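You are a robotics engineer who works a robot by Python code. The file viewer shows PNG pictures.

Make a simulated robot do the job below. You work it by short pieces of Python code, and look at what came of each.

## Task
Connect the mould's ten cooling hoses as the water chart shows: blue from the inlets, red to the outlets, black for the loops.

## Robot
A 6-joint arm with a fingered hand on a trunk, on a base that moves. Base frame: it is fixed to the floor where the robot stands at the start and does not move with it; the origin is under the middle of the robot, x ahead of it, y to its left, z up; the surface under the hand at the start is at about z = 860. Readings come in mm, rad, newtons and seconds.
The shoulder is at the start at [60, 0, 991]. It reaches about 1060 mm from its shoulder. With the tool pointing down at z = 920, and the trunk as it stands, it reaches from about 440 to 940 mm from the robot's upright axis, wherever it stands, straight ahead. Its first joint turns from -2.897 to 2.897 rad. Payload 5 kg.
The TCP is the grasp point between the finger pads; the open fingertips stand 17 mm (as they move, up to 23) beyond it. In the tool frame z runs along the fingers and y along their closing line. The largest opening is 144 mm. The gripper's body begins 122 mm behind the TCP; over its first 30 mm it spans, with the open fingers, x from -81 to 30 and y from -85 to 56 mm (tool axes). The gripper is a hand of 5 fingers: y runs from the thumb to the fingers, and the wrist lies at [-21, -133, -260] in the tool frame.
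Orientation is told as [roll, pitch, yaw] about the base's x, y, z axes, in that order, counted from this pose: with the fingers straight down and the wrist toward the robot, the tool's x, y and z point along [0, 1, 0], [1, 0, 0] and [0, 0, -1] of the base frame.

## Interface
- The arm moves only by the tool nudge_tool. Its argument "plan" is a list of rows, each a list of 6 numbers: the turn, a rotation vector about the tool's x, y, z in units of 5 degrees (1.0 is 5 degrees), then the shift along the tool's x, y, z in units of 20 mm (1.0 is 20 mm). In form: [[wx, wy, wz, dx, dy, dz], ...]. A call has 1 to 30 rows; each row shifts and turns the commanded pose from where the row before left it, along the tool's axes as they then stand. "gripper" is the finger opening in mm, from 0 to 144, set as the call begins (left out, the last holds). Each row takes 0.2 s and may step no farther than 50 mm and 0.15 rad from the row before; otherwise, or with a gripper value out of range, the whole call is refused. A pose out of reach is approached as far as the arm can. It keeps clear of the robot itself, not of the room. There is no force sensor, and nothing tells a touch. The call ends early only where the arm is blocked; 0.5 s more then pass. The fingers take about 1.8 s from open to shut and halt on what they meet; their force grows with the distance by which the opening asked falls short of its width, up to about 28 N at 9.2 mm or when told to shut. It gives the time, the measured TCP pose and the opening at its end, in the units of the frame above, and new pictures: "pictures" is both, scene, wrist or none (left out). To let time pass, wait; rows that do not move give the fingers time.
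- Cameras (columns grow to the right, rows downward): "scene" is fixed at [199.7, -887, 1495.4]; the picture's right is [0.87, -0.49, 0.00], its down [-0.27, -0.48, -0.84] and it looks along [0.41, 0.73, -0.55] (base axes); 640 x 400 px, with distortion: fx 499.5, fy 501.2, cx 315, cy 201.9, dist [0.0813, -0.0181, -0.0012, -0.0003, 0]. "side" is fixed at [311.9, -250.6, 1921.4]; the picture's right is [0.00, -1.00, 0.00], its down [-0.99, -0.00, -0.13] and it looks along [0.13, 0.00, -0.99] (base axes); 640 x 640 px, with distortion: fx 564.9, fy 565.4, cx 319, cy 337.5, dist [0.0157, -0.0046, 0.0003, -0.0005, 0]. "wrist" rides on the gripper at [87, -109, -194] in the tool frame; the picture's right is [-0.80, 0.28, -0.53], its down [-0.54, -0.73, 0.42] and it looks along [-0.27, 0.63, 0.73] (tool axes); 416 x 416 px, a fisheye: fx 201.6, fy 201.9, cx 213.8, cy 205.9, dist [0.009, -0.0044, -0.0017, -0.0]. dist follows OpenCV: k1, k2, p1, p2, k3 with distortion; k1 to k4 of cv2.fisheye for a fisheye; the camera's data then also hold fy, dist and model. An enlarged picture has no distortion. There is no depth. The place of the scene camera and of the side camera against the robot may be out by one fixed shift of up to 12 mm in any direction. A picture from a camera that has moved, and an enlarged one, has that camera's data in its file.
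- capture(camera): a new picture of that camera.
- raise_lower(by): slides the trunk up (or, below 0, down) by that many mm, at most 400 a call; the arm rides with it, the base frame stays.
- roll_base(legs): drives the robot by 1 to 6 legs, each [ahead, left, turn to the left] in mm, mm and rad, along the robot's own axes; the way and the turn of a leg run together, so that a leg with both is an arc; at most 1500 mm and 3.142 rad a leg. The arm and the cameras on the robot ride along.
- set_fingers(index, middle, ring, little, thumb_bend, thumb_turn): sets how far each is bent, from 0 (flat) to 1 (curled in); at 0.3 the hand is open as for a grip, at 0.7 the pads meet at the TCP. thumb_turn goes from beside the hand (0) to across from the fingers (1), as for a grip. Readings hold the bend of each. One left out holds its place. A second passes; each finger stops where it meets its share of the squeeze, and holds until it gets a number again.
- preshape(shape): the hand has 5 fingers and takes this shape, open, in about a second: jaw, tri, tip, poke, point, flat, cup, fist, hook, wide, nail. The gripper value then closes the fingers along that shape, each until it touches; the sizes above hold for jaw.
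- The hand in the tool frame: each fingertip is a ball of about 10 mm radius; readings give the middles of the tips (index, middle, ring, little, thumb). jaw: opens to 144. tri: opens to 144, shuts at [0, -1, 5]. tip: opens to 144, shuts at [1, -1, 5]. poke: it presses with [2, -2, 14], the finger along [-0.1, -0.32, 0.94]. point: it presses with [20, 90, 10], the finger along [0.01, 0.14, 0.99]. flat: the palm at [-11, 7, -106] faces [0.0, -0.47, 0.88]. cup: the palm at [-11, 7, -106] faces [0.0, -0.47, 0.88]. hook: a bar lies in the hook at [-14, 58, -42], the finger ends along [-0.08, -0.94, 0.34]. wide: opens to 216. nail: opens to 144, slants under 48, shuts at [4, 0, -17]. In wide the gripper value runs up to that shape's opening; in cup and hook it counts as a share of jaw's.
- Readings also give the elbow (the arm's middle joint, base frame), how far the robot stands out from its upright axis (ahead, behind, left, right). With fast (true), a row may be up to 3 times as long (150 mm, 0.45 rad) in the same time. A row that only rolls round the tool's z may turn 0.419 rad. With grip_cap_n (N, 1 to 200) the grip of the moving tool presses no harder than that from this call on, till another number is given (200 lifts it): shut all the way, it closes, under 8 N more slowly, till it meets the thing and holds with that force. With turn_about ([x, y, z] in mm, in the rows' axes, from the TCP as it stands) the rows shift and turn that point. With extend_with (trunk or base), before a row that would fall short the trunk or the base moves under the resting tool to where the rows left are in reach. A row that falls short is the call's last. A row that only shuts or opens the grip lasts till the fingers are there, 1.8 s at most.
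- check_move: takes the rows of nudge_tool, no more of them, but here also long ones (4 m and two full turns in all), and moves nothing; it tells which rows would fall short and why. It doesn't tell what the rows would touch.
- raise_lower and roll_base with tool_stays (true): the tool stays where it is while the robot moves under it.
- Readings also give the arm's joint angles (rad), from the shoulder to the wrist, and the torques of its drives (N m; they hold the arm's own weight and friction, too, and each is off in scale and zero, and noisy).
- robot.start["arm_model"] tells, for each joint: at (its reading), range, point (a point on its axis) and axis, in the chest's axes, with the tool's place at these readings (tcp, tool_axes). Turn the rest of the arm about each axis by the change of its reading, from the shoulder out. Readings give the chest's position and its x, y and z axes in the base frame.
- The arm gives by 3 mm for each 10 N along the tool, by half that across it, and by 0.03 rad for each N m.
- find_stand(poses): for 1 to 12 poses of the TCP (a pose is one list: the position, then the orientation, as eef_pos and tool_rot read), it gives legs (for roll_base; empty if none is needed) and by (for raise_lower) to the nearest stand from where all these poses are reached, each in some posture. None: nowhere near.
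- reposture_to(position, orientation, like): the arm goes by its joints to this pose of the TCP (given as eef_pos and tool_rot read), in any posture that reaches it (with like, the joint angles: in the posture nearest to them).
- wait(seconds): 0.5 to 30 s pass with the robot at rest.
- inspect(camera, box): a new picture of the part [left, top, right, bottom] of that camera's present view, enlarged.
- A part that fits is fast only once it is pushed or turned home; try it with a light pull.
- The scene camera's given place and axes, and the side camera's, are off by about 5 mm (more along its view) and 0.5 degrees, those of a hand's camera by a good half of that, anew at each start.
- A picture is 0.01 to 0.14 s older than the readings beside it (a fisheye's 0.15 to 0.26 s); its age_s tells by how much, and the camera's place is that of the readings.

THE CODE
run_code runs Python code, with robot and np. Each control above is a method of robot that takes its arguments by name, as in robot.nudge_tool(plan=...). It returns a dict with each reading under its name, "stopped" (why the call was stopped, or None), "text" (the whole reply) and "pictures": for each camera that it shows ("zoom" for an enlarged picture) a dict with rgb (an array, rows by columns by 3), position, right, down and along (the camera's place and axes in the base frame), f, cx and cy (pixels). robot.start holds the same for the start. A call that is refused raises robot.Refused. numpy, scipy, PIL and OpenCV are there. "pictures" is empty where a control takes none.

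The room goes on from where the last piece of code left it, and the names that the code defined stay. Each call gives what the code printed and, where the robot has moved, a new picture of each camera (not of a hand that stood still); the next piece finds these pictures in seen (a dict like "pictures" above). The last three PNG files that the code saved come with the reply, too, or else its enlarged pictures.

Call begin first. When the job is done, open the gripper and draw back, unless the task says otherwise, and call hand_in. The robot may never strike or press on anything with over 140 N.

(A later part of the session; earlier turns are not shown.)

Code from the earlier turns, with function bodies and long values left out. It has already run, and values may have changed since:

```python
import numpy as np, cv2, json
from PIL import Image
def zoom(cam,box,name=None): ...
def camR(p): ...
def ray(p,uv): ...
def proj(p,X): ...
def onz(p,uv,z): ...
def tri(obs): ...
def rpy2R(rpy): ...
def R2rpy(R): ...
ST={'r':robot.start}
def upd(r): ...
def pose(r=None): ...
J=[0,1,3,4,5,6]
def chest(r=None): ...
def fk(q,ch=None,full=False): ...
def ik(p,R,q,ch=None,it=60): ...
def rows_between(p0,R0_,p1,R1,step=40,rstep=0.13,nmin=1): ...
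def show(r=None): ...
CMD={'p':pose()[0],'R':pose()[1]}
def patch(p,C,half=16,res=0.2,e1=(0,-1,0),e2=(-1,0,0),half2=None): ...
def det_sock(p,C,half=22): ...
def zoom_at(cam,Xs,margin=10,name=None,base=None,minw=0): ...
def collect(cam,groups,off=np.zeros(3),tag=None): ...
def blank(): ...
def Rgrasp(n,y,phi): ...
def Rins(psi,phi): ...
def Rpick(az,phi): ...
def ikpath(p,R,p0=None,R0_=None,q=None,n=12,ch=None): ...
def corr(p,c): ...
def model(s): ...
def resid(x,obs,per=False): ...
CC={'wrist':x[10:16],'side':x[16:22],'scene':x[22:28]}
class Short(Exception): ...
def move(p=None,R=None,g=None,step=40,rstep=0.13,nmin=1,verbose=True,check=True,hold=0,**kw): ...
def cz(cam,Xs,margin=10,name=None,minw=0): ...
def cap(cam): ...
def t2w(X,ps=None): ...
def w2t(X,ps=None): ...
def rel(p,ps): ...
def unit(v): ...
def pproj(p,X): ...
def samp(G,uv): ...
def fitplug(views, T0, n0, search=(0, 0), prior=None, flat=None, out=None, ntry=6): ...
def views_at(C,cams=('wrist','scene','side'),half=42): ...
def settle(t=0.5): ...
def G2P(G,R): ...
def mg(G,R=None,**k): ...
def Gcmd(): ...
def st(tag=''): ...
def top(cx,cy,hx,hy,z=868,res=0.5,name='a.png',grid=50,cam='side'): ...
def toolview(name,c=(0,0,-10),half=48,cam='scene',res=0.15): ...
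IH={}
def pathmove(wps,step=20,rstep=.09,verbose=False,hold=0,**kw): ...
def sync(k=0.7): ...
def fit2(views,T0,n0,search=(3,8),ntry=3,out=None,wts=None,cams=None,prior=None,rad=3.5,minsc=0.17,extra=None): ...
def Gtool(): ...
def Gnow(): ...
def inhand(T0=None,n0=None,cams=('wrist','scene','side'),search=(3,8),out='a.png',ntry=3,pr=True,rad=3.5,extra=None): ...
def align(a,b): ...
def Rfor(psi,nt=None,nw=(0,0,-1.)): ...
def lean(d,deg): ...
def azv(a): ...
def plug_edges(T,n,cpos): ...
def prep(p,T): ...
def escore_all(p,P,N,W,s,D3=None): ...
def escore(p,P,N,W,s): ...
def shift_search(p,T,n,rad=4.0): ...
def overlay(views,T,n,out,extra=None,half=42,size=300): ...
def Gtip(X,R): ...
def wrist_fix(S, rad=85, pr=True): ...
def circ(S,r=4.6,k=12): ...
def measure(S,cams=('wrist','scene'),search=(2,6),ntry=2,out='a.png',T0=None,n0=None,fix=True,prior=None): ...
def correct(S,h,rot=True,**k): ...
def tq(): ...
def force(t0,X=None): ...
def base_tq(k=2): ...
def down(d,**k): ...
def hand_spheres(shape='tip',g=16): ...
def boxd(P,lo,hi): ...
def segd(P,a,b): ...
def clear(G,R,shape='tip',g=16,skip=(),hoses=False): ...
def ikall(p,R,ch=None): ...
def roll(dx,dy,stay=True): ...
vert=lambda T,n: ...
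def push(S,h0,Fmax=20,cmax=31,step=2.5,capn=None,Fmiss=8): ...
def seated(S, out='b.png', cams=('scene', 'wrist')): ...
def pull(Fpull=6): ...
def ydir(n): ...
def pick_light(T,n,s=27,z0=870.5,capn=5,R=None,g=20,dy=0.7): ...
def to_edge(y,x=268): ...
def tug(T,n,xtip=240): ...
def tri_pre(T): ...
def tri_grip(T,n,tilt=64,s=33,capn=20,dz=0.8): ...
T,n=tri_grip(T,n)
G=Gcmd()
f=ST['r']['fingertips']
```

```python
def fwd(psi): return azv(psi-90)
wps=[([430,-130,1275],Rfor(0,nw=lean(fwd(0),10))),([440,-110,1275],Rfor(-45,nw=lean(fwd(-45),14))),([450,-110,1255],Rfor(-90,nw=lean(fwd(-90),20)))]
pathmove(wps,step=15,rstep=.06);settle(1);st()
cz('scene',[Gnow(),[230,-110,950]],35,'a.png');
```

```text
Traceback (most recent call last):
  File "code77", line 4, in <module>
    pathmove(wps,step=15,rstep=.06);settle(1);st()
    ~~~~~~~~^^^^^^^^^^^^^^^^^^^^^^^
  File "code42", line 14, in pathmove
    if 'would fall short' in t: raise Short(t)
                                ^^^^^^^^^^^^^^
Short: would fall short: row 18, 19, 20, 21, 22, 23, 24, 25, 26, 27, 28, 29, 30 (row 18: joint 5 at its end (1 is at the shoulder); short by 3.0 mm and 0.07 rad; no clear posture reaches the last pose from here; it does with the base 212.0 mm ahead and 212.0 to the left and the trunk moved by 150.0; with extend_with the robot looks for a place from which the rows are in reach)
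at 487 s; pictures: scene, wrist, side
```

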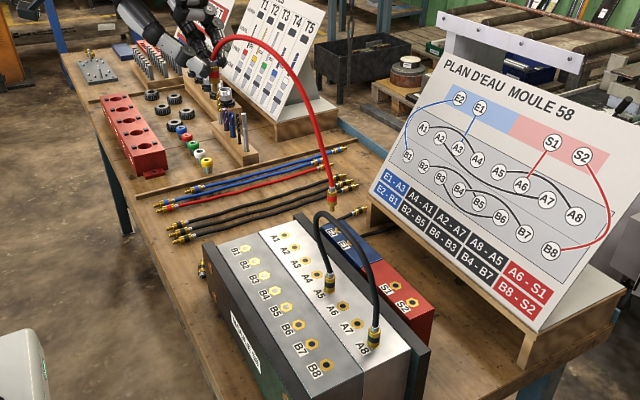

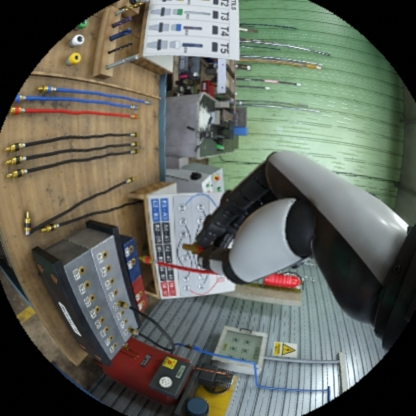

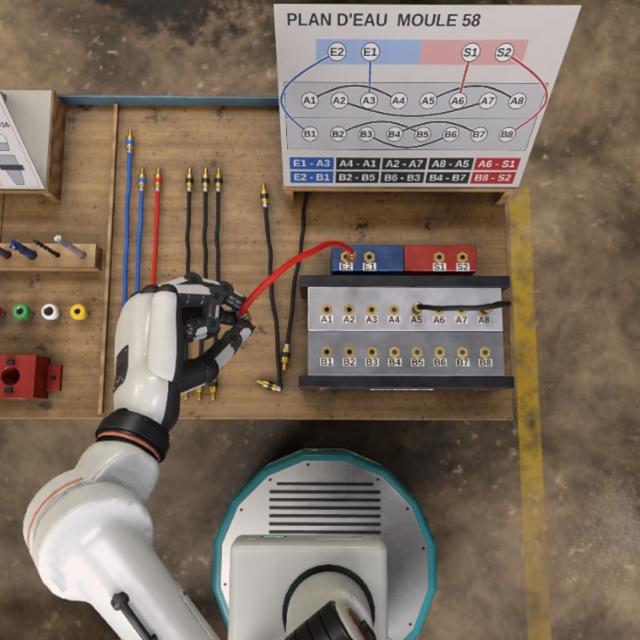

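```python
def trunk(by):
    r=upd(robot.raise_lower(by=by,tool_stays=True));print('trunk',r['chest position'],r['stopped'],r['joint angles']);settle();CMD['p'],CMD['R']=pose()
wps=[([430,-130,1280],Rfor(0,nw=lean(fwd(0),15))),([430,-120,1290],Rfor(-45,nw=lean(fwd(-45),30))),([450,-110,1250],Rfor(-90,nw=lean(fwd(-90),40))),([490,-110,1100],Rfor(-90,nw=lean(fwd(-90),45))),([650,-110,885],Rpick(0,58))]
for dz in (0,120):
    ch=(chest()[0]+[0,0,dz],chest()[1]);q=np.array(ST['r']['joint angles']);p0,R0_=pose()
    for G_,R_ in wps:
        q,e,em=ikpath(G2P(G_,R_),R_,p0,R0_,q,ch=ch);p0,R0_=G2P(G_,R_),R_;print(dz,q[J],round(em,3))
trunk(120)
pathmove(wps[:3],step=15,rstep=.06);settle(1);st()
cz('scene',[Gnow(),[230,-110,950]],35,'a.png');
```

```text
0 [-0.7   0.07  1.18 -1.49  1.95 -0.27] 0.0
0 [-0.54  0.96  0.03 -2.86  2.86 -3.  ] 2.239
0 [-0.36  1.25  0.03 -2.86  2.86 -3.  ] 2.969
0 [-0.3   1.41  0.03 -2.86  2.86 -3.  ] 3.169
0 [-0.68  2.06  0.03 -2.16  2.01 -3.  ] 3.262
120 [-0.7  -0.02  1.59 -1.38  1.67  0.1 ] 0.0
120 [-0.63  0.28  1.14 -1.66  2.39  0.25] 0.0
120 [-0.33  1.41  0.03 -2.86  2.86 -3.  ] 3.104
120 [-0.61  0.34  1.49 -1.28  2.24 -3.  ] 3.269
120 [-0.51  0.76  1.53 -1.35  1.23 -3.  ] 1.793
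trunk [-109.9, -278.9, 1110.9] None [-0.665, -0.309, 0.0, 2.046, -1.297, 1.086, -0.007]
WARNING off [-8.53 -6.49 18.27] [-1.59  3.74 19.78]
 G [ 441.03 -115.26 1269.06] cmd [ 450. -110. 1250.] w 0.2 f [12.4  4.8  4.9] [ 0.6 -6.8  3.1] tq [  1.72 -23.96 -14.56  -2.32  -1.68  -0.29]
at 499 s; pictures: scene, wrist, side, a.png
```

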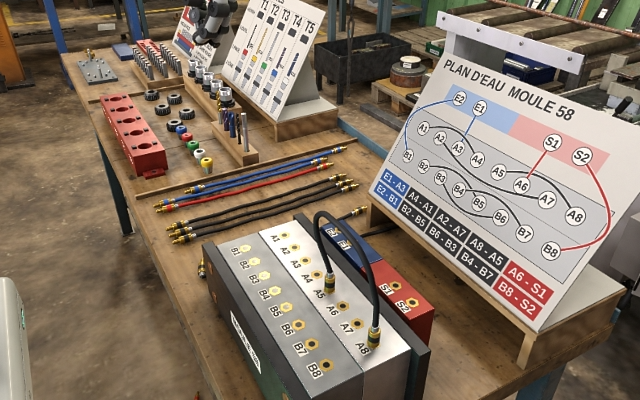

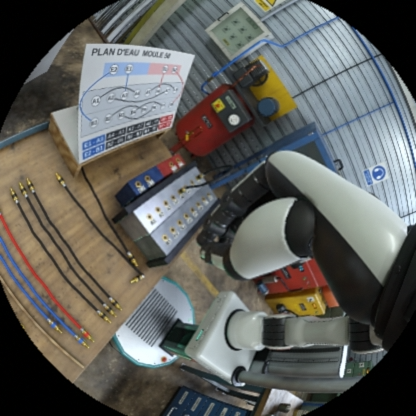

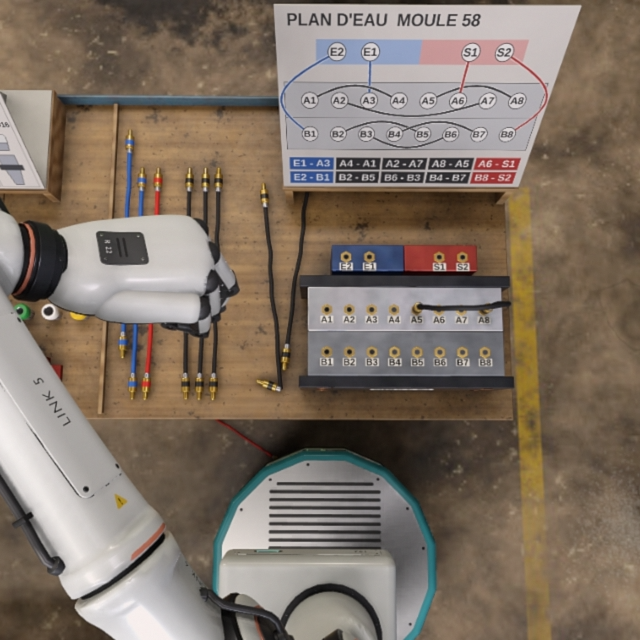

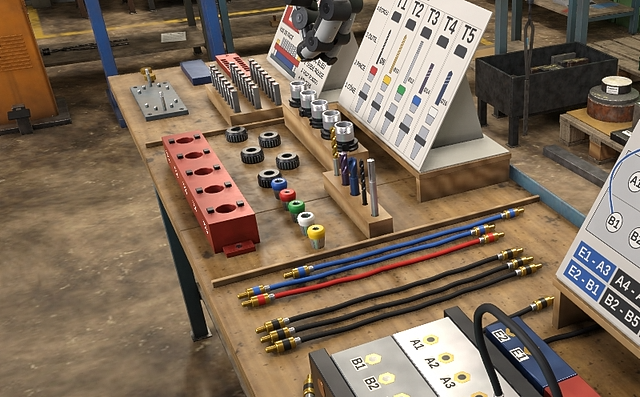

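```python
CMD['p'],CMD['R']=pose();print(ST['r']['joint angles'],ST['r']['robot x, y, heading'],ST['r']['trunk travel left (down, up)'])
s=corr(zoom('side',[170,390,330,520],'a.png'),CC['side'])
pathmove([([380,-60,1150],Rins(-30,0)),([250,0,1000],Rins(0,0))],step=30,gripper=40,grip_cap_n=200);settle();sync()
w=cz('wrist',[[100,-200,0],[500,300,0],[100,300,0],[500,-200,0]],10,'b.png')
```

```text
[-0.574, 0.417, 0.0, 0.988, -1.977, 2.852, 0.246] [-110.3, -279.1, -0.005] [-520.0, 70.0]
at 503 s; pictures: scene, wrist, side, a.png, b.png
```

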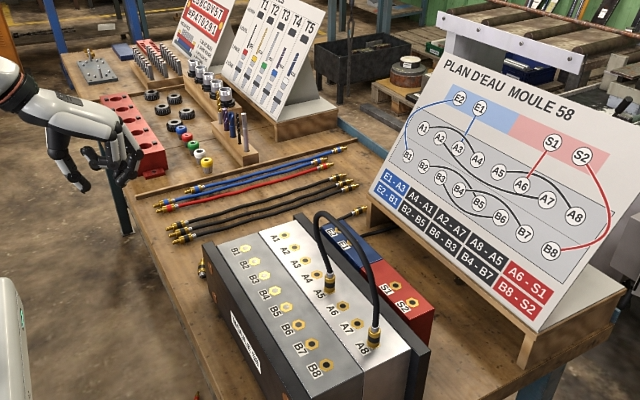

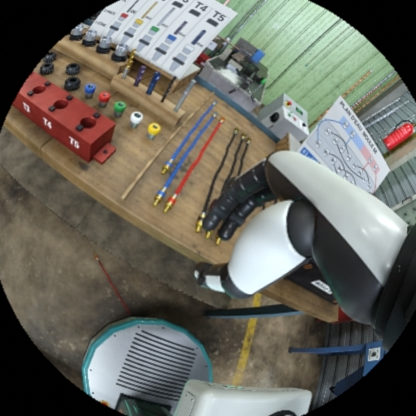

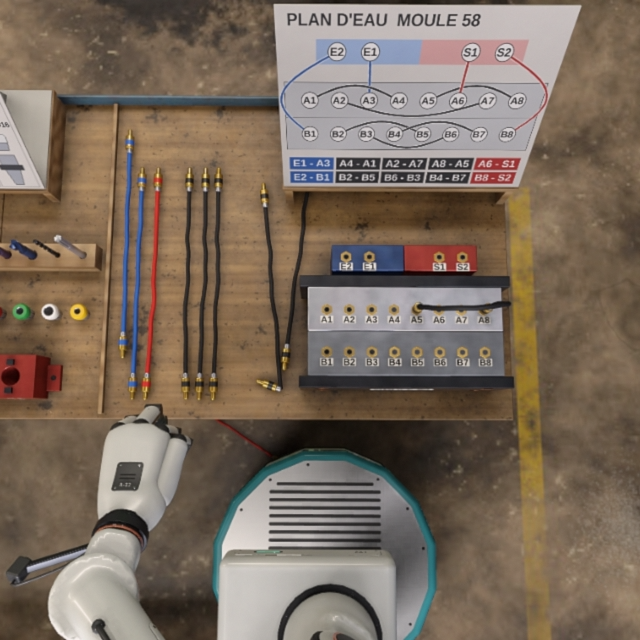

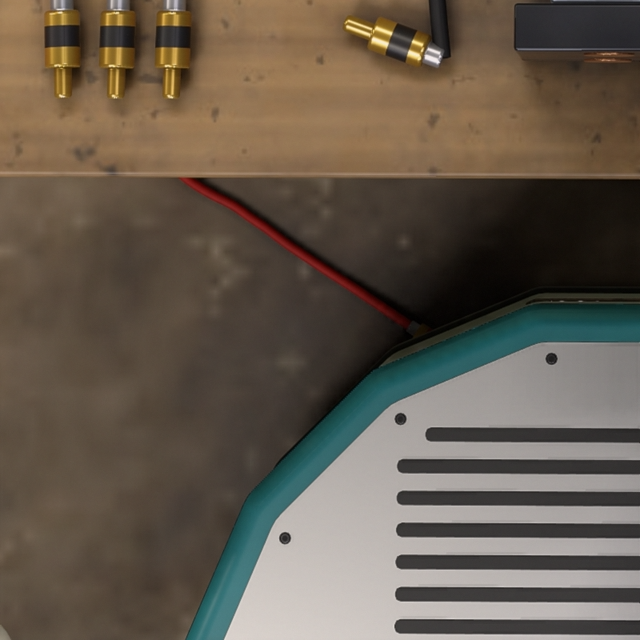

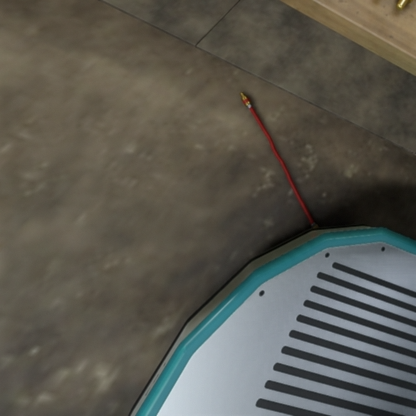

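```python
print('far tip',onz(w,(242,93),8),'near',onz(w,(314,225),8),onz(s,(415,328),8))
pathmove([([130,150,1050],Rins(70,0)),([-80,230,1050],Rins(170,-10))],step=40,rstep=.14);settle();print(ST['r']['joint angles'])
w=cap('wrist');im=w['rgb'].copy()
for r_,col in ((319,(255,255,0)),):
    for cx_,cy_ in ((-450,-330),(-450,-100)):
        for a in np.linspace(0,6.28,60):
            u=proj(w,[cx_+r_*np.cos(a),cy_+r_*np.sin(a),0]);cv2.circle(im,(int(u[0]),int(u[1])),1,col,-1)
Image.fromarray(cv2.resize(im,None,fx=1.6,fy=1.6)).save('a.png')
```

```text
far tip [380.36 224.84   8.  ] near [ 170.31 -117.85    8.  ] [ 167.76 -121.      8.  ]
[-1.368, 0.382, 0.0, 1.571, 0.126, 1.714, -2.241]
at 509 s; pictures: scene, wrist, side, a.png
```

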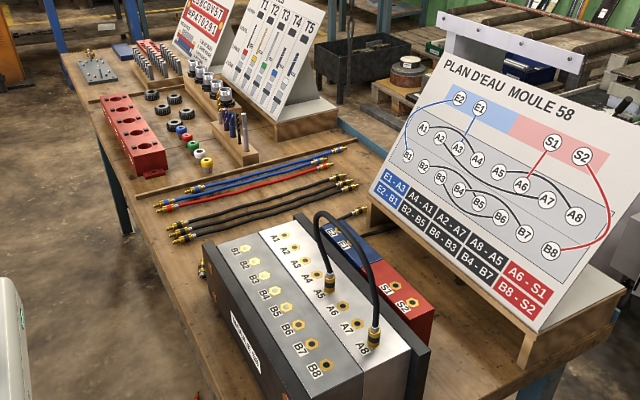

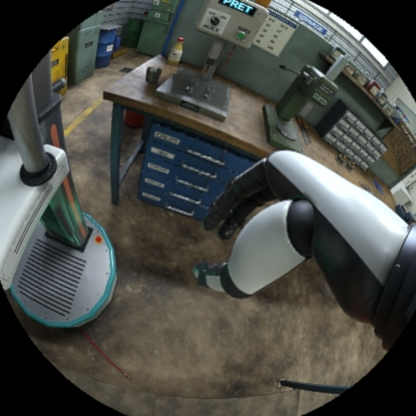

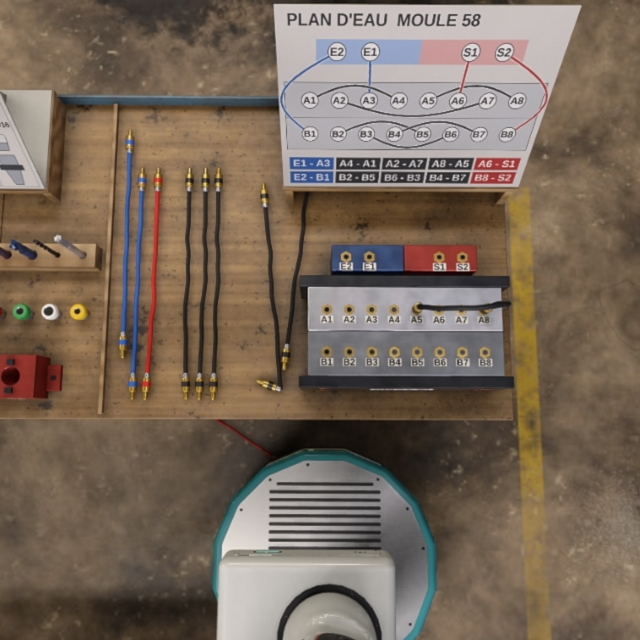

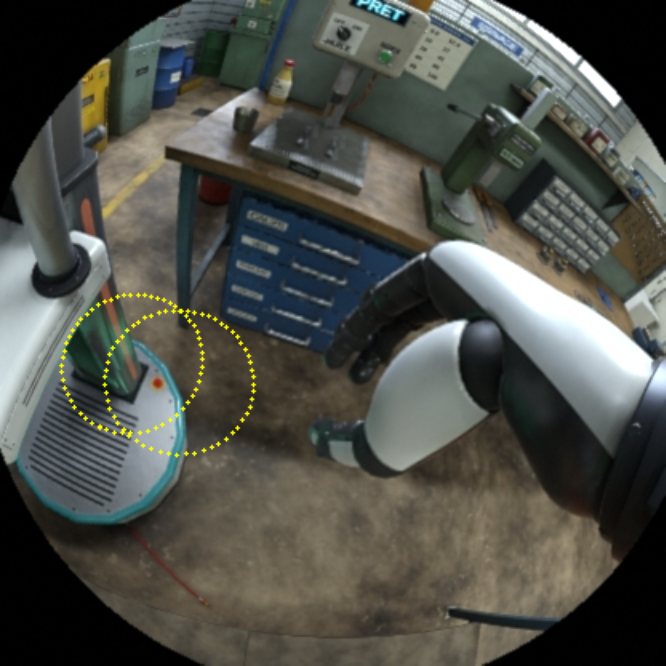

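```python
print('leg',onz(w,(114,204),0),'cab',onz(w,(140,200),0),onz(w,(203,220),0))
for z in (850,900):print('top corner',onz(w,(104,93),z),onz(w,(200,133),z),onz(w,(265,157),z),onz(w,(155,55),z))
print('table leg',onz(w,(280,383),0))
print(ST['r']['stands out'])
for az in (240,60,150,-30):
  R=Rpick(az,90);print(az,robot.find_stand(poses=[[160,-130,12]+list(R2rpy(R)),[160,-130,200]+list(R2rpy(R))])['text'])
blank()
```

```text
leg [-674.95 -173.76    0.  ] cab [-779.52   -9.15   -0.  ] [-792.73  486.51    0.  ]
top corner [-633.32 -219.09  850.  ] [-581.04  196.4   850.  ] [-609.51  467.04  850.  ] [-1267.39  -246.72   850.  ]
top corner [-552.77 -172.52  900.  ] [-506.88  192.14  900.  ] [-531.88  429.67  900.  ] [-1109.27  -196.77   900.  ]
table leg [ 377.7  1261.45    0.  ]
[319.0, 319.0, 624.0, 319.0]
240 legs: [[0.0, -150.0, 0.0]]
by: -400.0
60 legs: [[0.0, -150.0, 0.0]]
by: -400.0
150 legs: [[-150.0, -150.0, 0.0]]
by: -400.0
-30 legs: [[-75.0, -75.0, 0.0]]
by: -500.0
at 509 s; pictures: scene, wrist, side, a.png
```

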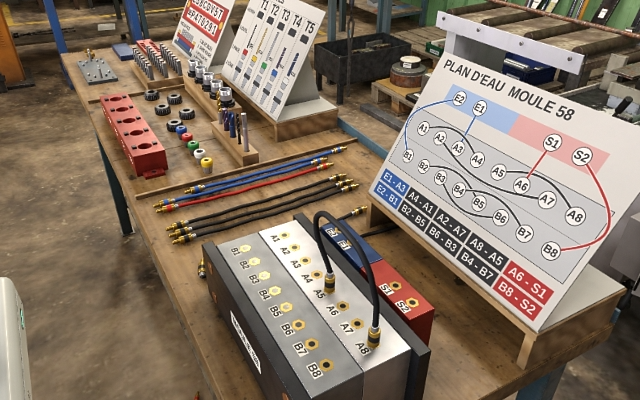

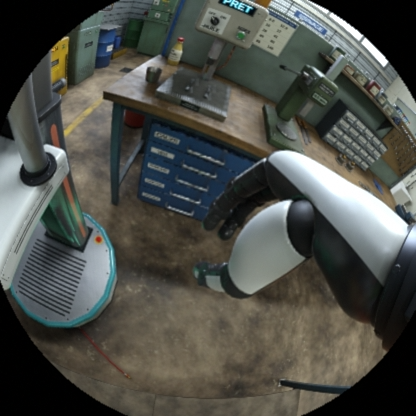

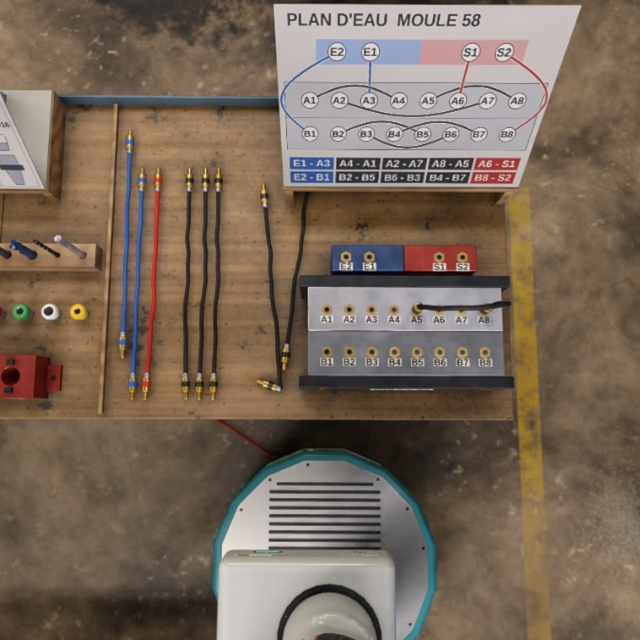

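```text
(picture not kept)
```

```python
pathmove([([200,120,1050],Rins(80,0))],step=40,rstep=.14)
roll(-125,-190,stay=False);print(pose()[0])
s=corr(zoom('side',[200,400,310,500],'a.png'),CC['side'])
```

```text
base [-230.2, -476.1, 0.01] None [-0.82, -0.166, 0.0, 2.206, 0.408, 0.724, -1.166]
[  77.1  -69.7 1054.4]
at 514 s; pictures: scene, wrist, side, a.png
```

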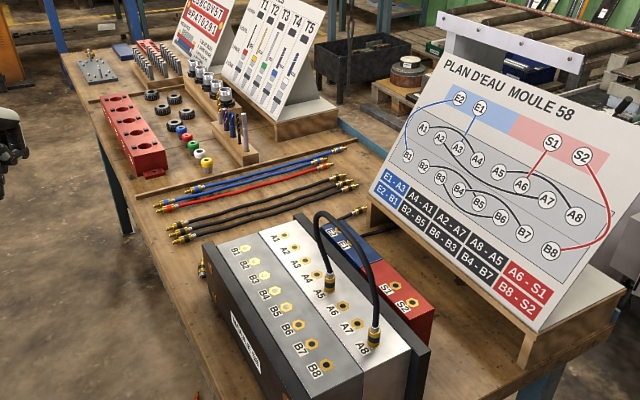

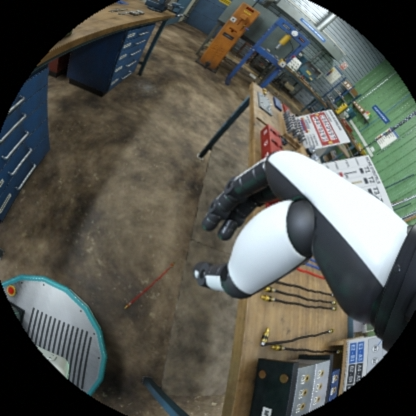

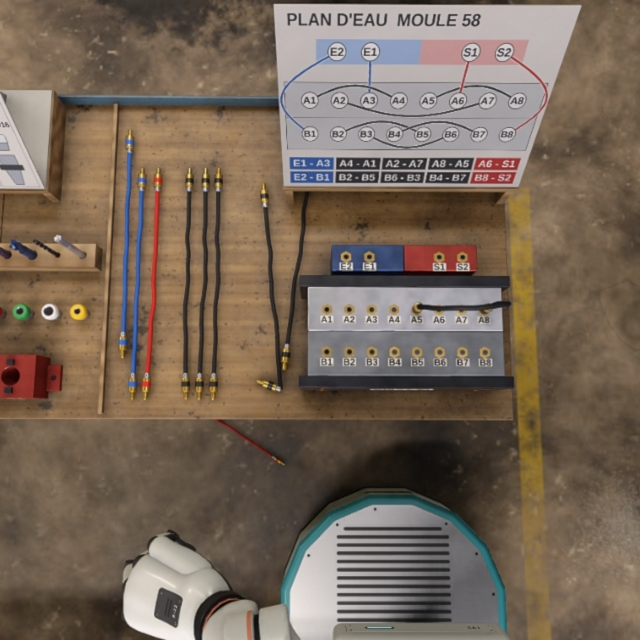

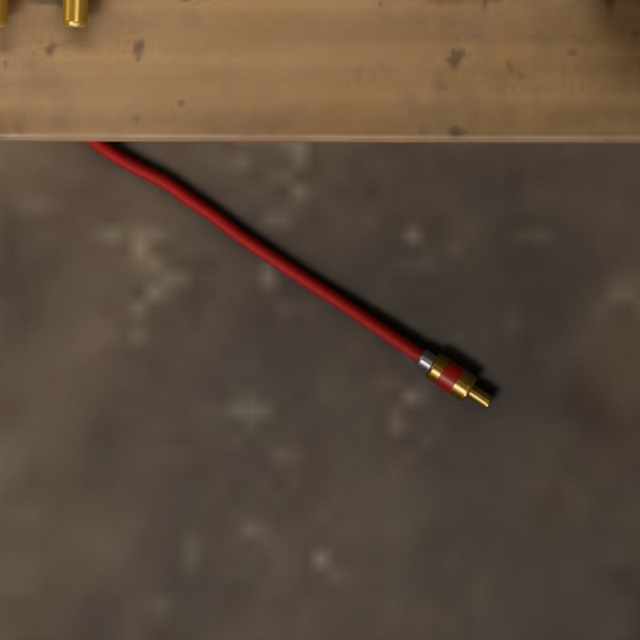

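```python
Tf=onz(s,(490,403),8);nf=unit(Tf-onz(s,(421,356),8));print(Tf,nf)
for by in (-260,-250):
    r=upd(robot.raise_lower(by=by));print(r['chest position'],r['stopped'])
upd(robot.preshape(shape='nail'));settle();CMD['p'],CMD['R']=pose()
az=np.degrees(np.arctan2(nf[1],nf[0]));R=Rpick(az,90)
for z in (300,120,10):
    q,e,em=ikpath([150,-130,z],R);print(q[J],em,fk(q,full=True)[2].round().tolist())
pathmove([([120,-110,400],Rins(115,0)),([175,-120,150],R)],step=35,rstep=.12,gripper=30);settle();sync()
V=views_at(Tf-24*nf,('wrist','side'),half=45);T,n,sc=fit2(V,Tf,nf,search=(6,8),out='a.png',prior=lambda T,n:0.003*(T[2]-8)**2+5*n[2]**2);print(T,n,sc)
cz('wrist',[[370,210,8]],12,'b.png');
```

```text
[ 143.99 -155.76    8.  ] [-0.55 -0.83  0.  ]
[-232.2, -470.6, 854.9] None
[-233.0, -471.3, 601.7] None
[-0.57  0.65  1.82  0.33  1.26 -2.79] 8.857237670846296e-05 [[-173.0, -472.0, 430.0], [-173.0, -472.0, 602.0], [34.0, -339.0, 859.0], [128.0, -279.0, 780.0], [273.0, -186.0, 560.0], [238.0, -163.0, 504.0]]
[-0.57  1.06  1.66  0.51  1.04 -2.92] 8.647949872391764e-05 [[-173.0, -472.0, 430.0], [-173.0, -472.0, 602.0], [103.0, -295.0, 740.0], [178.0, -247.0, 635.0], [273.0, -186.0, 380.0], [238.0, -163.0, 324.0]]
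[-0.57  1.35  1.45  0.57  0.98 -2.97] 9.562293102051058e-05 [[-173.0, -472.0, 430.0], [-173.0, -472.0, 602.0], [124.0, -281.0, 643.0], [193.0, -237.0, 533.0], [273.0, -186.0, 270.0], [238.0, -163.0, 214.0]]
[ 144.83 -146.55    7.54] [-0.55 -0.84  0.  ] ([0.44, 0.05], [0.0, 0.0])
at 528 s; pictures: scene, wrist, side, a.png, b.png
```

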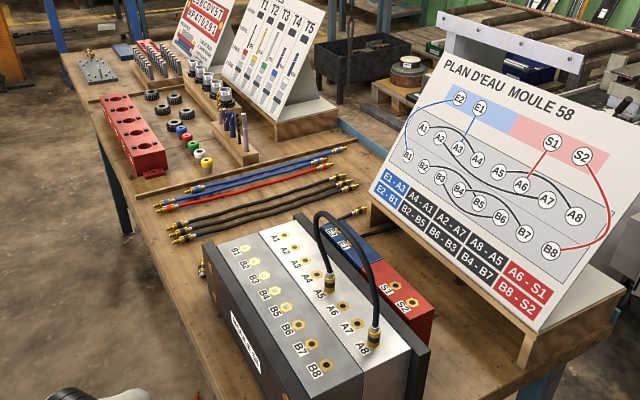

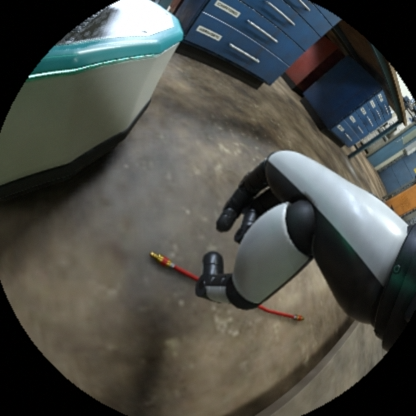

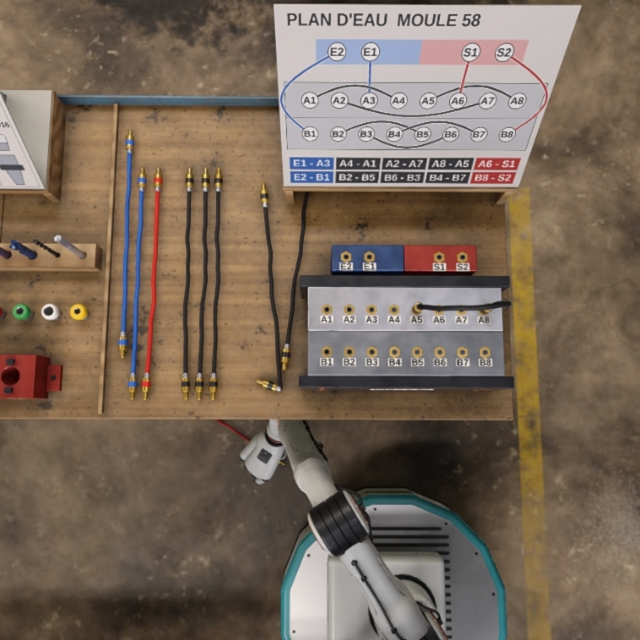

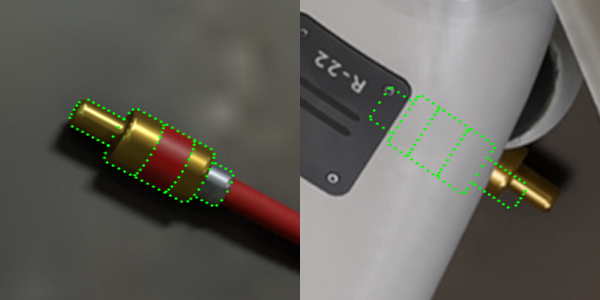

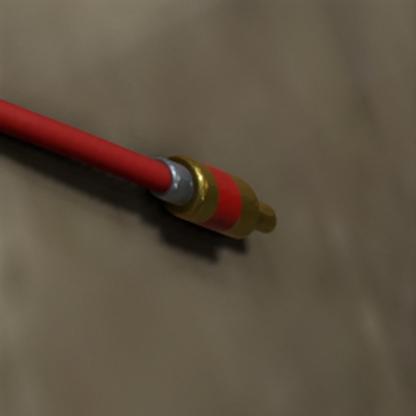

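```python
GT=np.array([4,0,-17.])
az=np.degrees(np.arctan2(n[1],n[0]));R=Rpick(az,90);G=T-30*n
mg([G[0]+10,G[1]+15,70],R,verbose=False,step=25,g=27);settle();sync()
V2=views_at(T-24*n,('wrist',),half=40);T,n,sc=fit2([V2[0],V[0]],T,n,search=(2,4),ntry=2,out='a.png',wts=[1,1],prior=lambda T,n:5*n[2]**2);print(T,n,sc,ST['r']['joint angles'])
G=T-30*n+R[:,1]*.7;G[2]=25;mg(G,verbose=False,step=15,hold=1);t0=base_tq(1)
for z in (16,13,11,9,7):
    G[2]=z;mg(G,verbose=False,hold=1);F=force(t0,Gnow());print(z,Gnow(),F)
    if F[2]>4:break
move(g=0,verbose=False,hold=3,grip_cap_n=5);st('closed');cz('wrist',[Gnow()],24,'b.png')
G[2]=40;mg(G,verbose=False,step=6);settle();st();cz('wrist',[Gnow()],30,'c.png');
```

```text
[ 143.56 -142.75   -2.16] [-0.56 -0.83 -0.02] ([0.45, 0.42], [0.3, 0.3]) [-0.585, 1.274, 0.0, 1.422, 0.51, 1.052, -2.901]
16 [ 161.05 -117.86   16.35] [ 0.61  0.47 -0.48]
13 [ 159.55 -118.76   13.35] [-0.25  0.11 -0.09]
11 [ 160.56 -118.24   11.75] [-0.22  0.45  0.81]
9 [ 159.88 -117.36   11.25] [-1.64  0.72  4.51]
closed G [ 159.9  -117.91   10.95] cmd [ 159.7  -117.47    9.  ] w 12.4 f [  4.2  15.2 -16.4] [  2.9 -17.5 -17.5] tq [  2.5  -27.38  -7.51   0.22   1.44  -0.45]
 G [ 160.8  -118.51   40.86] cmd [ 159.7  -117.47   40.  ] w 10.6 f [  4.2  15.2 -16.4] [  3.5 -17.  -17.1] tq [  2.11 -28.7   -8.48   0.67   2.37  -0.41]
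at 538 s; pictures: scene, wrist, side, a.png, b.png, c.png
```

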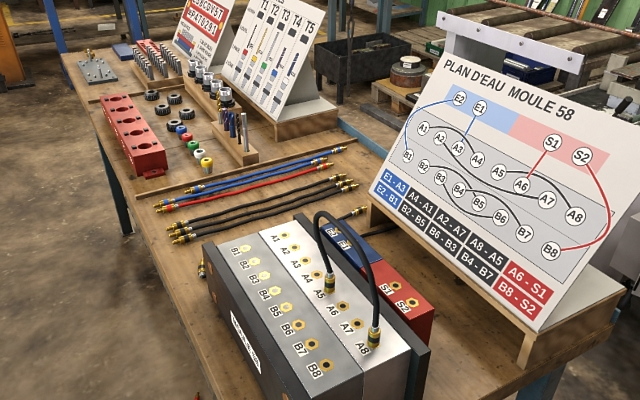

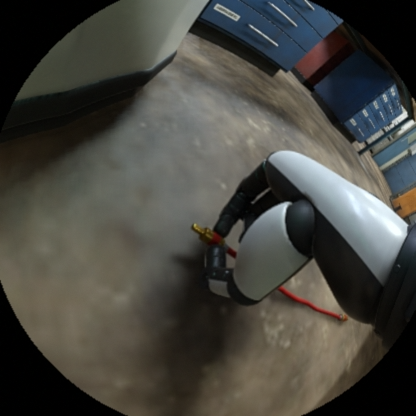

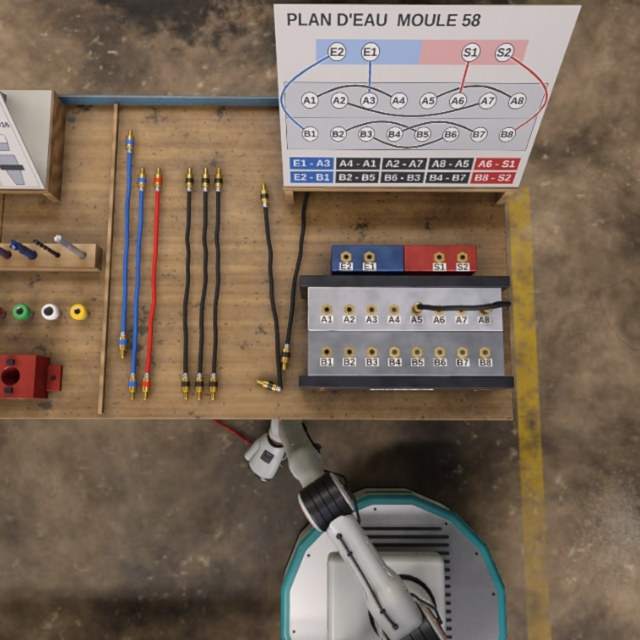

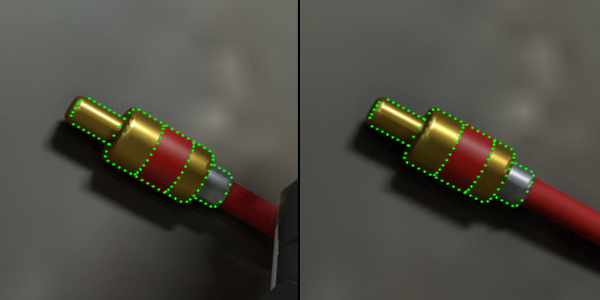

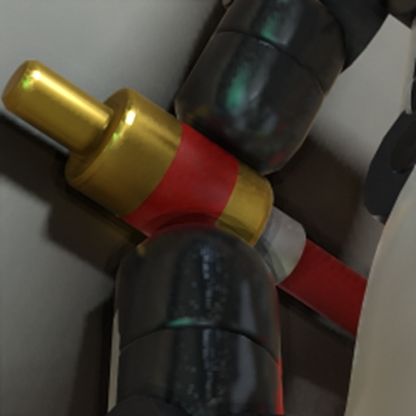

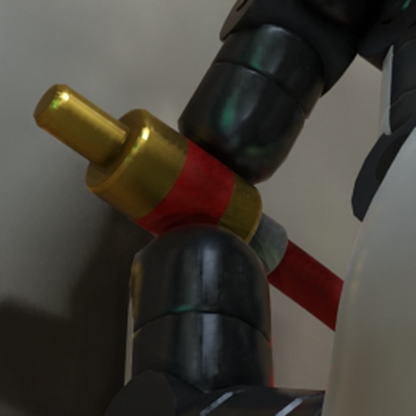

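```python
move(g=0,verbose=False,hold=2,grip_cap_n=9);st()
G=Gcmd()
for GG in ([165,-105,120],[170,-90,220]):
    mg(GG,Rpick(228,90),verbose=False,step=12);st()
settle();cz('wrist',[Gnow()],30,'a.png');
for GG in ([160,-80,330],[140,-80,450]):
    mg(GG,Rpick(220,90),verbose=False,step=12);st()
settle(1);cz('wrist',[Gnow()],30,'b.png');cz('wrist',[Gnow(),Gnow()*[1,1,0],[300,150,0]],30,'c.png');
```

```text
G [ 161.39 -118.89   40.65] cmd [ 159.7  -117.47   40.  ] w 9.3 f [  4.2  13.8 -16. ] [  3.5 -17.  -17.1] tq [  1.56 -28.89  -7.91   0.68   2.35  -0.37]
 G [ 167.63 -106.31  119.32] cmd [ 165. -105.  120.] w 8.8 f [  4.2  13.8 -16. ] [  2.6 -17.  -17. ] tq [  2.64 -28.02  -9.13   0.66   2.45  -0.33]
 G [170.83 -90.81 218.62] cmd [170. -90. 220.] w 8.8 f [  4.2  13.8 -16. ] [  2.6 -17.  -17. ] tq [  1.87 -27.72 -10.52   0.91   2.31  -0.31]
 G [159.78 -81.57 330.13] cmd [160. -80. 330.] w 7.3 f [  4.6  13.1 -16.2] [  3.2 -16.1 -17.2] tq [  2.09 -25.48 -12.55   1.26   2.1   -0.42]
 G [140.73 -80.48 450.47] cmd [140. -80. 450.] w 0.1 f [  5.8   8.6 -16.7] [  2.6 -10.9 -18.4] tq [  1.49 -22.41 -14.16   1.55   1.92  -0.43]
at 550 s; pictures: scene, wrist, side, a.png, b.png, c.png
```

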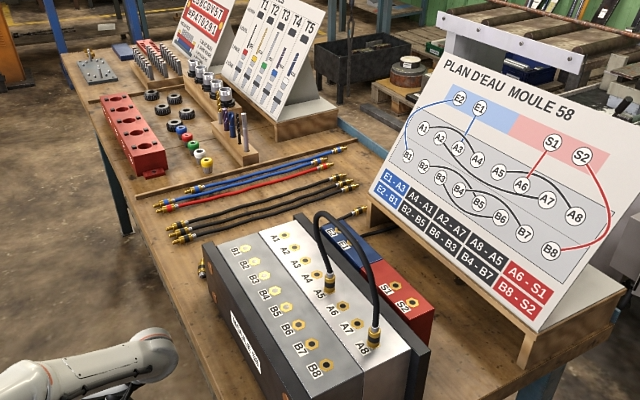

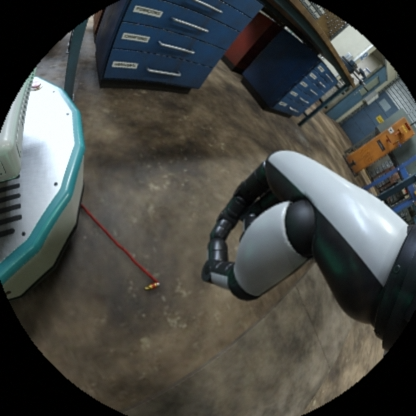

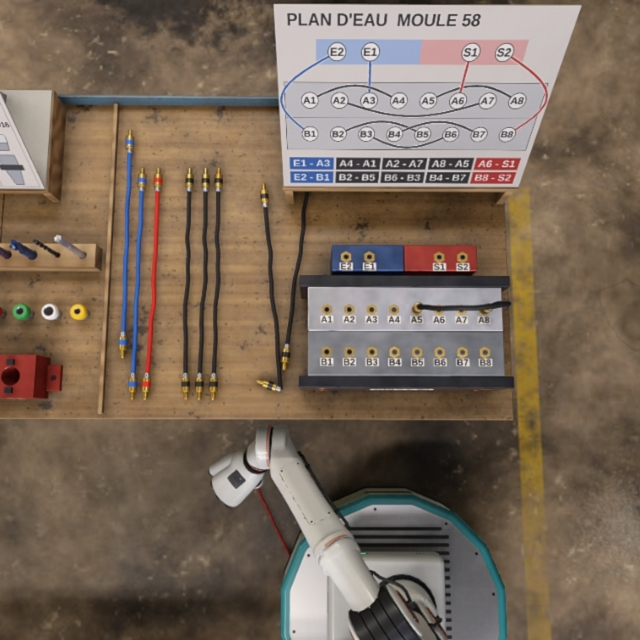

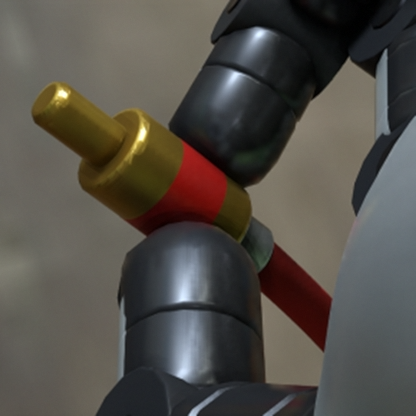

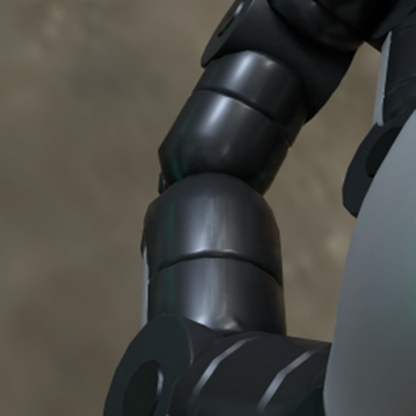

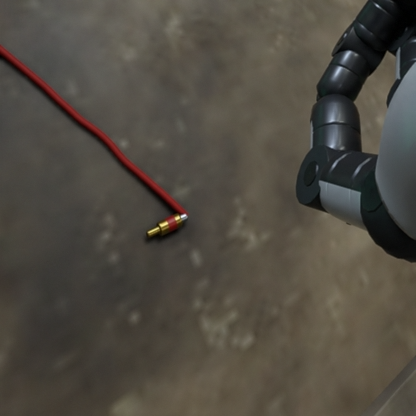

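```python
w=cz('wrist',[Gnow(),Gnow()*[1,1,0],[300,150,0]],30)
Tf=onz(w,(148,235),8);Jf=onz(w,(186,216),8);Hf=onz(w,(100,133),5);print(Tf,Jf,Hf,onz(w,(0,50),4),onz(cap('side'),(290,553),4))
nf=unit(Tf-Jf);print('az',np.degrees(np.arctan2(nf[1],nf[0])),'hose az',np.degrees(np.arctan2(*(Hf-Jf)[[1,0]])))
upd(robot.preshape(shape='tip'));GT=np.array([0,0,5.])
pathmove([([Jf[0]+10,Jf[1]+10,140],Rins(60,0))],step=35,gripper=26,grip_cap_n=200);settle();sync();print(ST['r']['joint angles'])
V=views_at(Tf-24*nf,('wrist',),half=50);flatp=lambda T,n:0.02*(T[2]-24*n[2]-8)**2+5*n[2]**2
T,n,sc=fit2(V,Tf,nf,search=(8,12),out='a.png',prior=flatp);print(T,n,sc)
```

```text
[170.67 -62.68   8.  ] [171.33 -15.4    8.  ] [ 39.04 -73.42   5.  ] [ -92.25 -143.1     4.  ] [-137.05 -177.26    4.  ]
az -90.79136657304116 hose az -156.3191986109808
[-0.831, 0.909, 0.0, 1.936, 2.616, 0.41, -3.019]
[170.22 -64.97   8.2 ] [-0.04 -1.    0.01] ([0.49], [0])
at 555 s; pictures: scene, wrist, side, a.png
```

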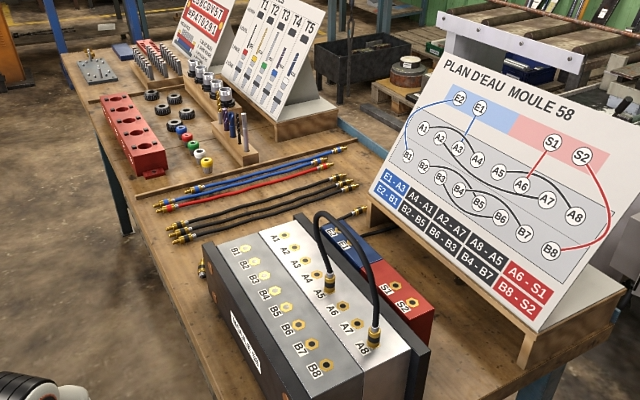

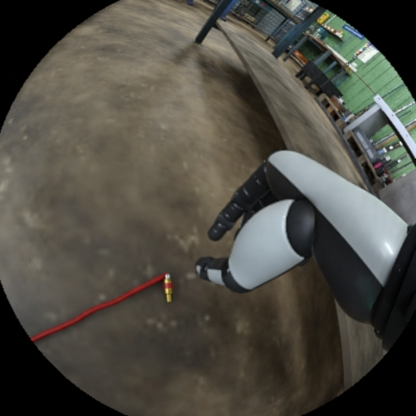

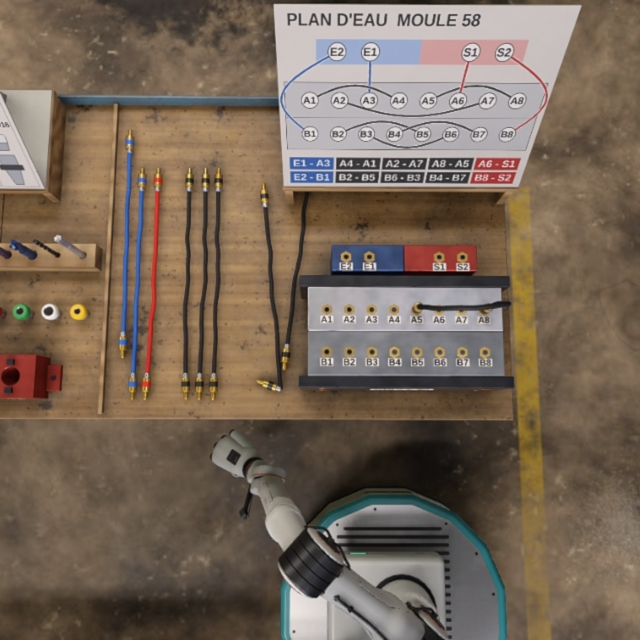

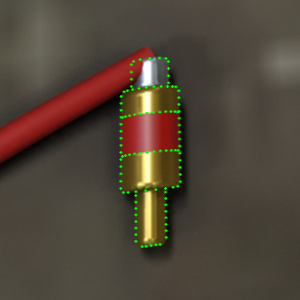

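```python
def repost(G,R,like):
    p=G2P(G,R);r=upd(robot.reposture_to(position=[float(v) for v in p],orientation=[float(v) for v in R2rpy(R)],like=[float(v) for v in like]));settle();CMD['p'],CMD['R']=pose();print('repost',r['stopped'],ST['r']['joint angles'],Gnow())
def trace(wps,q=None,ch=None):
    q=np.array(ST['r']['joint angles'] if q is None else q);p0,R0_=fk(q,ch)
    for G_,R_ in wps:
        R_=R0_ if R_ is None else R_
        q,e,em=ikpath(G2P(G_,R_),R_,p0,R0_,q,ch=ch);p0,R0_=G2P(G_,R_),R_;print('  ',np.round(G_),q[J],'err %.3f'%em)
    return q
R=Rins(-2,0);sols=ikall(G2P([170,-45,150],R),R);print([s_[J] for s_ in sols])
for s_ in sols:
    print('branch');trace([([170,-45,13],R),([195,-25,16],Rins(55,0)),([200,-5,16],Rins(110,0)),([200,-5,200],Rins(110,0)),([150,-50,450],Rins(110,0))],s_)
blank()
```

```text
[array([-1.1 ,  0.89,  1.95, -1.75,  0.67,  2.45]), array([-1.1 ,  0.89,  1.95,  1.74, -0.67, -0.35])]
branch
   [170 -45  13] [-1.1   1.25  1.71 -1.94  0.68  2.67] err 0.000
   [195 -25  16] [-0.81  1.23  1.81 -2.86  0.63  3.  ] err 0.642
   [200  -5  16] [-0.59  1.18  1.99 -2.86  0.76  2.9 ] err 1.937
   [200  -5 200] [-0.6   0.75  2.03 -2.86  0.16  3.  ] err 2.049
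   [150 -50 450] [-0.66  0.29  1.92 -2.04 -1.04  1.64] err 1.572
branch
   [170 -45  13] [-1.1   1.25  1.71  1.55 -0.68 -0.12] err 0.000
   [195 -25  16] [-0.81  1.24  1.75 -0.04 -0.58  0.19] err 0.000
   [200  -5  16] [-0.67  1.36  1.36 -1.65 -0.74  0.91] err 0.000
   [200  -5 200] [-0.67  0.91  1.66 -1.81 -0.8   1.16] err 0.000
   [150 -50 450] [-0.66  0.29  1.92 -2.04 -1.04  1.64] err 0.000
at 555 s; pictures: a.png
```

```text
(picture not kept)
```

```python
R=Rins(-2,0);repost([170,-45,170],R,sols[1])
V=views_at(T-24*n,('wrist',),half=45);T,n,sc=fit2(V,T,n,search=(4,6),out='a.png',prior=flatp);print(T,n,sc)
Jf=T-48*n;a0=np.degrees(np.arctan2(n[1],n[0]));R=Rins(a0+90,0)
if pick_light(T,n,s=21,z0=11,R=R,g=20):
    wps=[]
    for a in np.linspace(a0,22,5)[1:]:
        wps.append((Jf*[1,1,0]+27*azv(a)+[0,0,16],Rins(a+90,0)))
    pathmove(wps,step=10,rstep=.08);st();mg(Gcmd()-[0,0,3],verbose=False);move(g=26,verbose=False,hold=3,grip_cap_n=200);mg(Gcmd()+[20,10,90],verbose=False,step=20)
    settle();sync();print(ST['r']['joint angles']);cz('wrist',[Jf],40,'b.png');
```

```text
repost None [-1.098, 0.833, 0.0, 1.972, 1.791, -0.668, -0.415] [167.22 -45.16 169.71]
[169.77 -65.75   7.92] [-0.04 -1.   -0.  ] ([0.49], [0])
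down [172.07 -43.87  13.3 ] F [-0.31 -0.94  2.43] w 21.6
down [171.75 -43.44  13.35] F [0.65 0.04 4.88]
closed w 8.6 lifted w 6.6 [171.6  -43.06  21.  ]
at 568 s; pictures: scene, wrist, side, a.png
```

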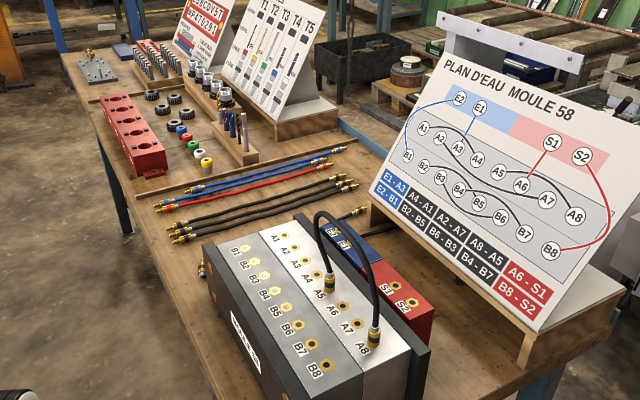

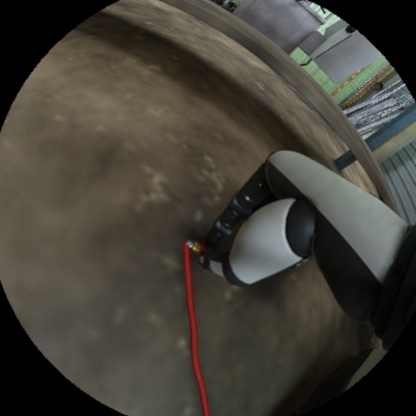

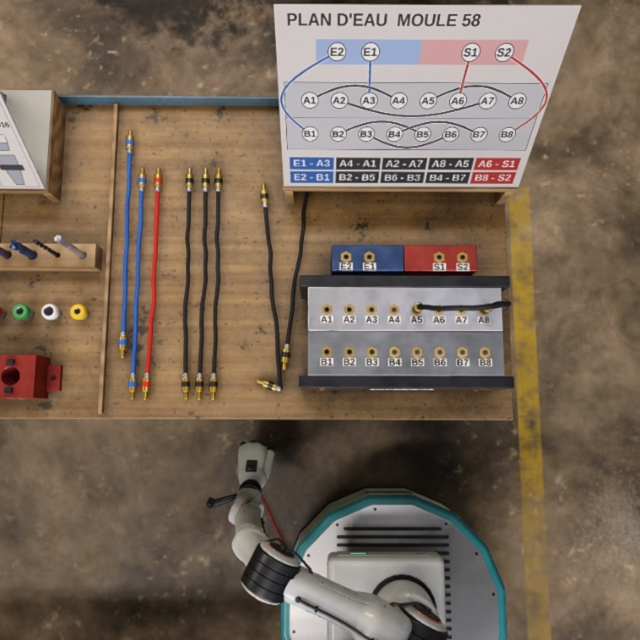

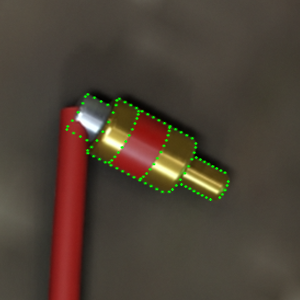

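```python
wps=[(Jf*[1,1,0]+27*azv(a0)+[0,0,14],None)]
for a in np.linspace(a0,22,5)[1:]: wps.append((Jf*[1,1,0]+27*azv(a)+[0,0,14],Rins(a+90,0)))
pathmove(wps,step=10,rstep=.08);st();move(g=26,verbose=False,hold=3,grip_cap_n=200);mg(Gcmd()+[-10,-5,90],verbose=False,step=20)
settle();sync();print(ST['r']['joint angles'])
T=Jf+48*azv(22);n=azv(22)
V=views_at(T-24*n,('wrist',),half=55);T,n,sc=fit2(V,T,n,search=(12,25),ntry=5,out='a.png',prior=flatp);print(T,n,sc)
```

```text
G [198.03  -9.48  18.65] cmd [196.51  -7.67  14.  ] w 4.2 f [ 2.3 10.2  5.7] [  1.1 -12.9   4.2] tq [ -0.43 -24.99  -8.59   0.52  -0.46  -0.65]
[-0.674, 1.114, 0.0, 1.578, -1.691, -0.756, 0.951]
[220.07   1.3    8.04] [0.93 0.36 0.  ] ([0.47], [0])
at 578 s; pictures: scene, wrist, side, a.png
```

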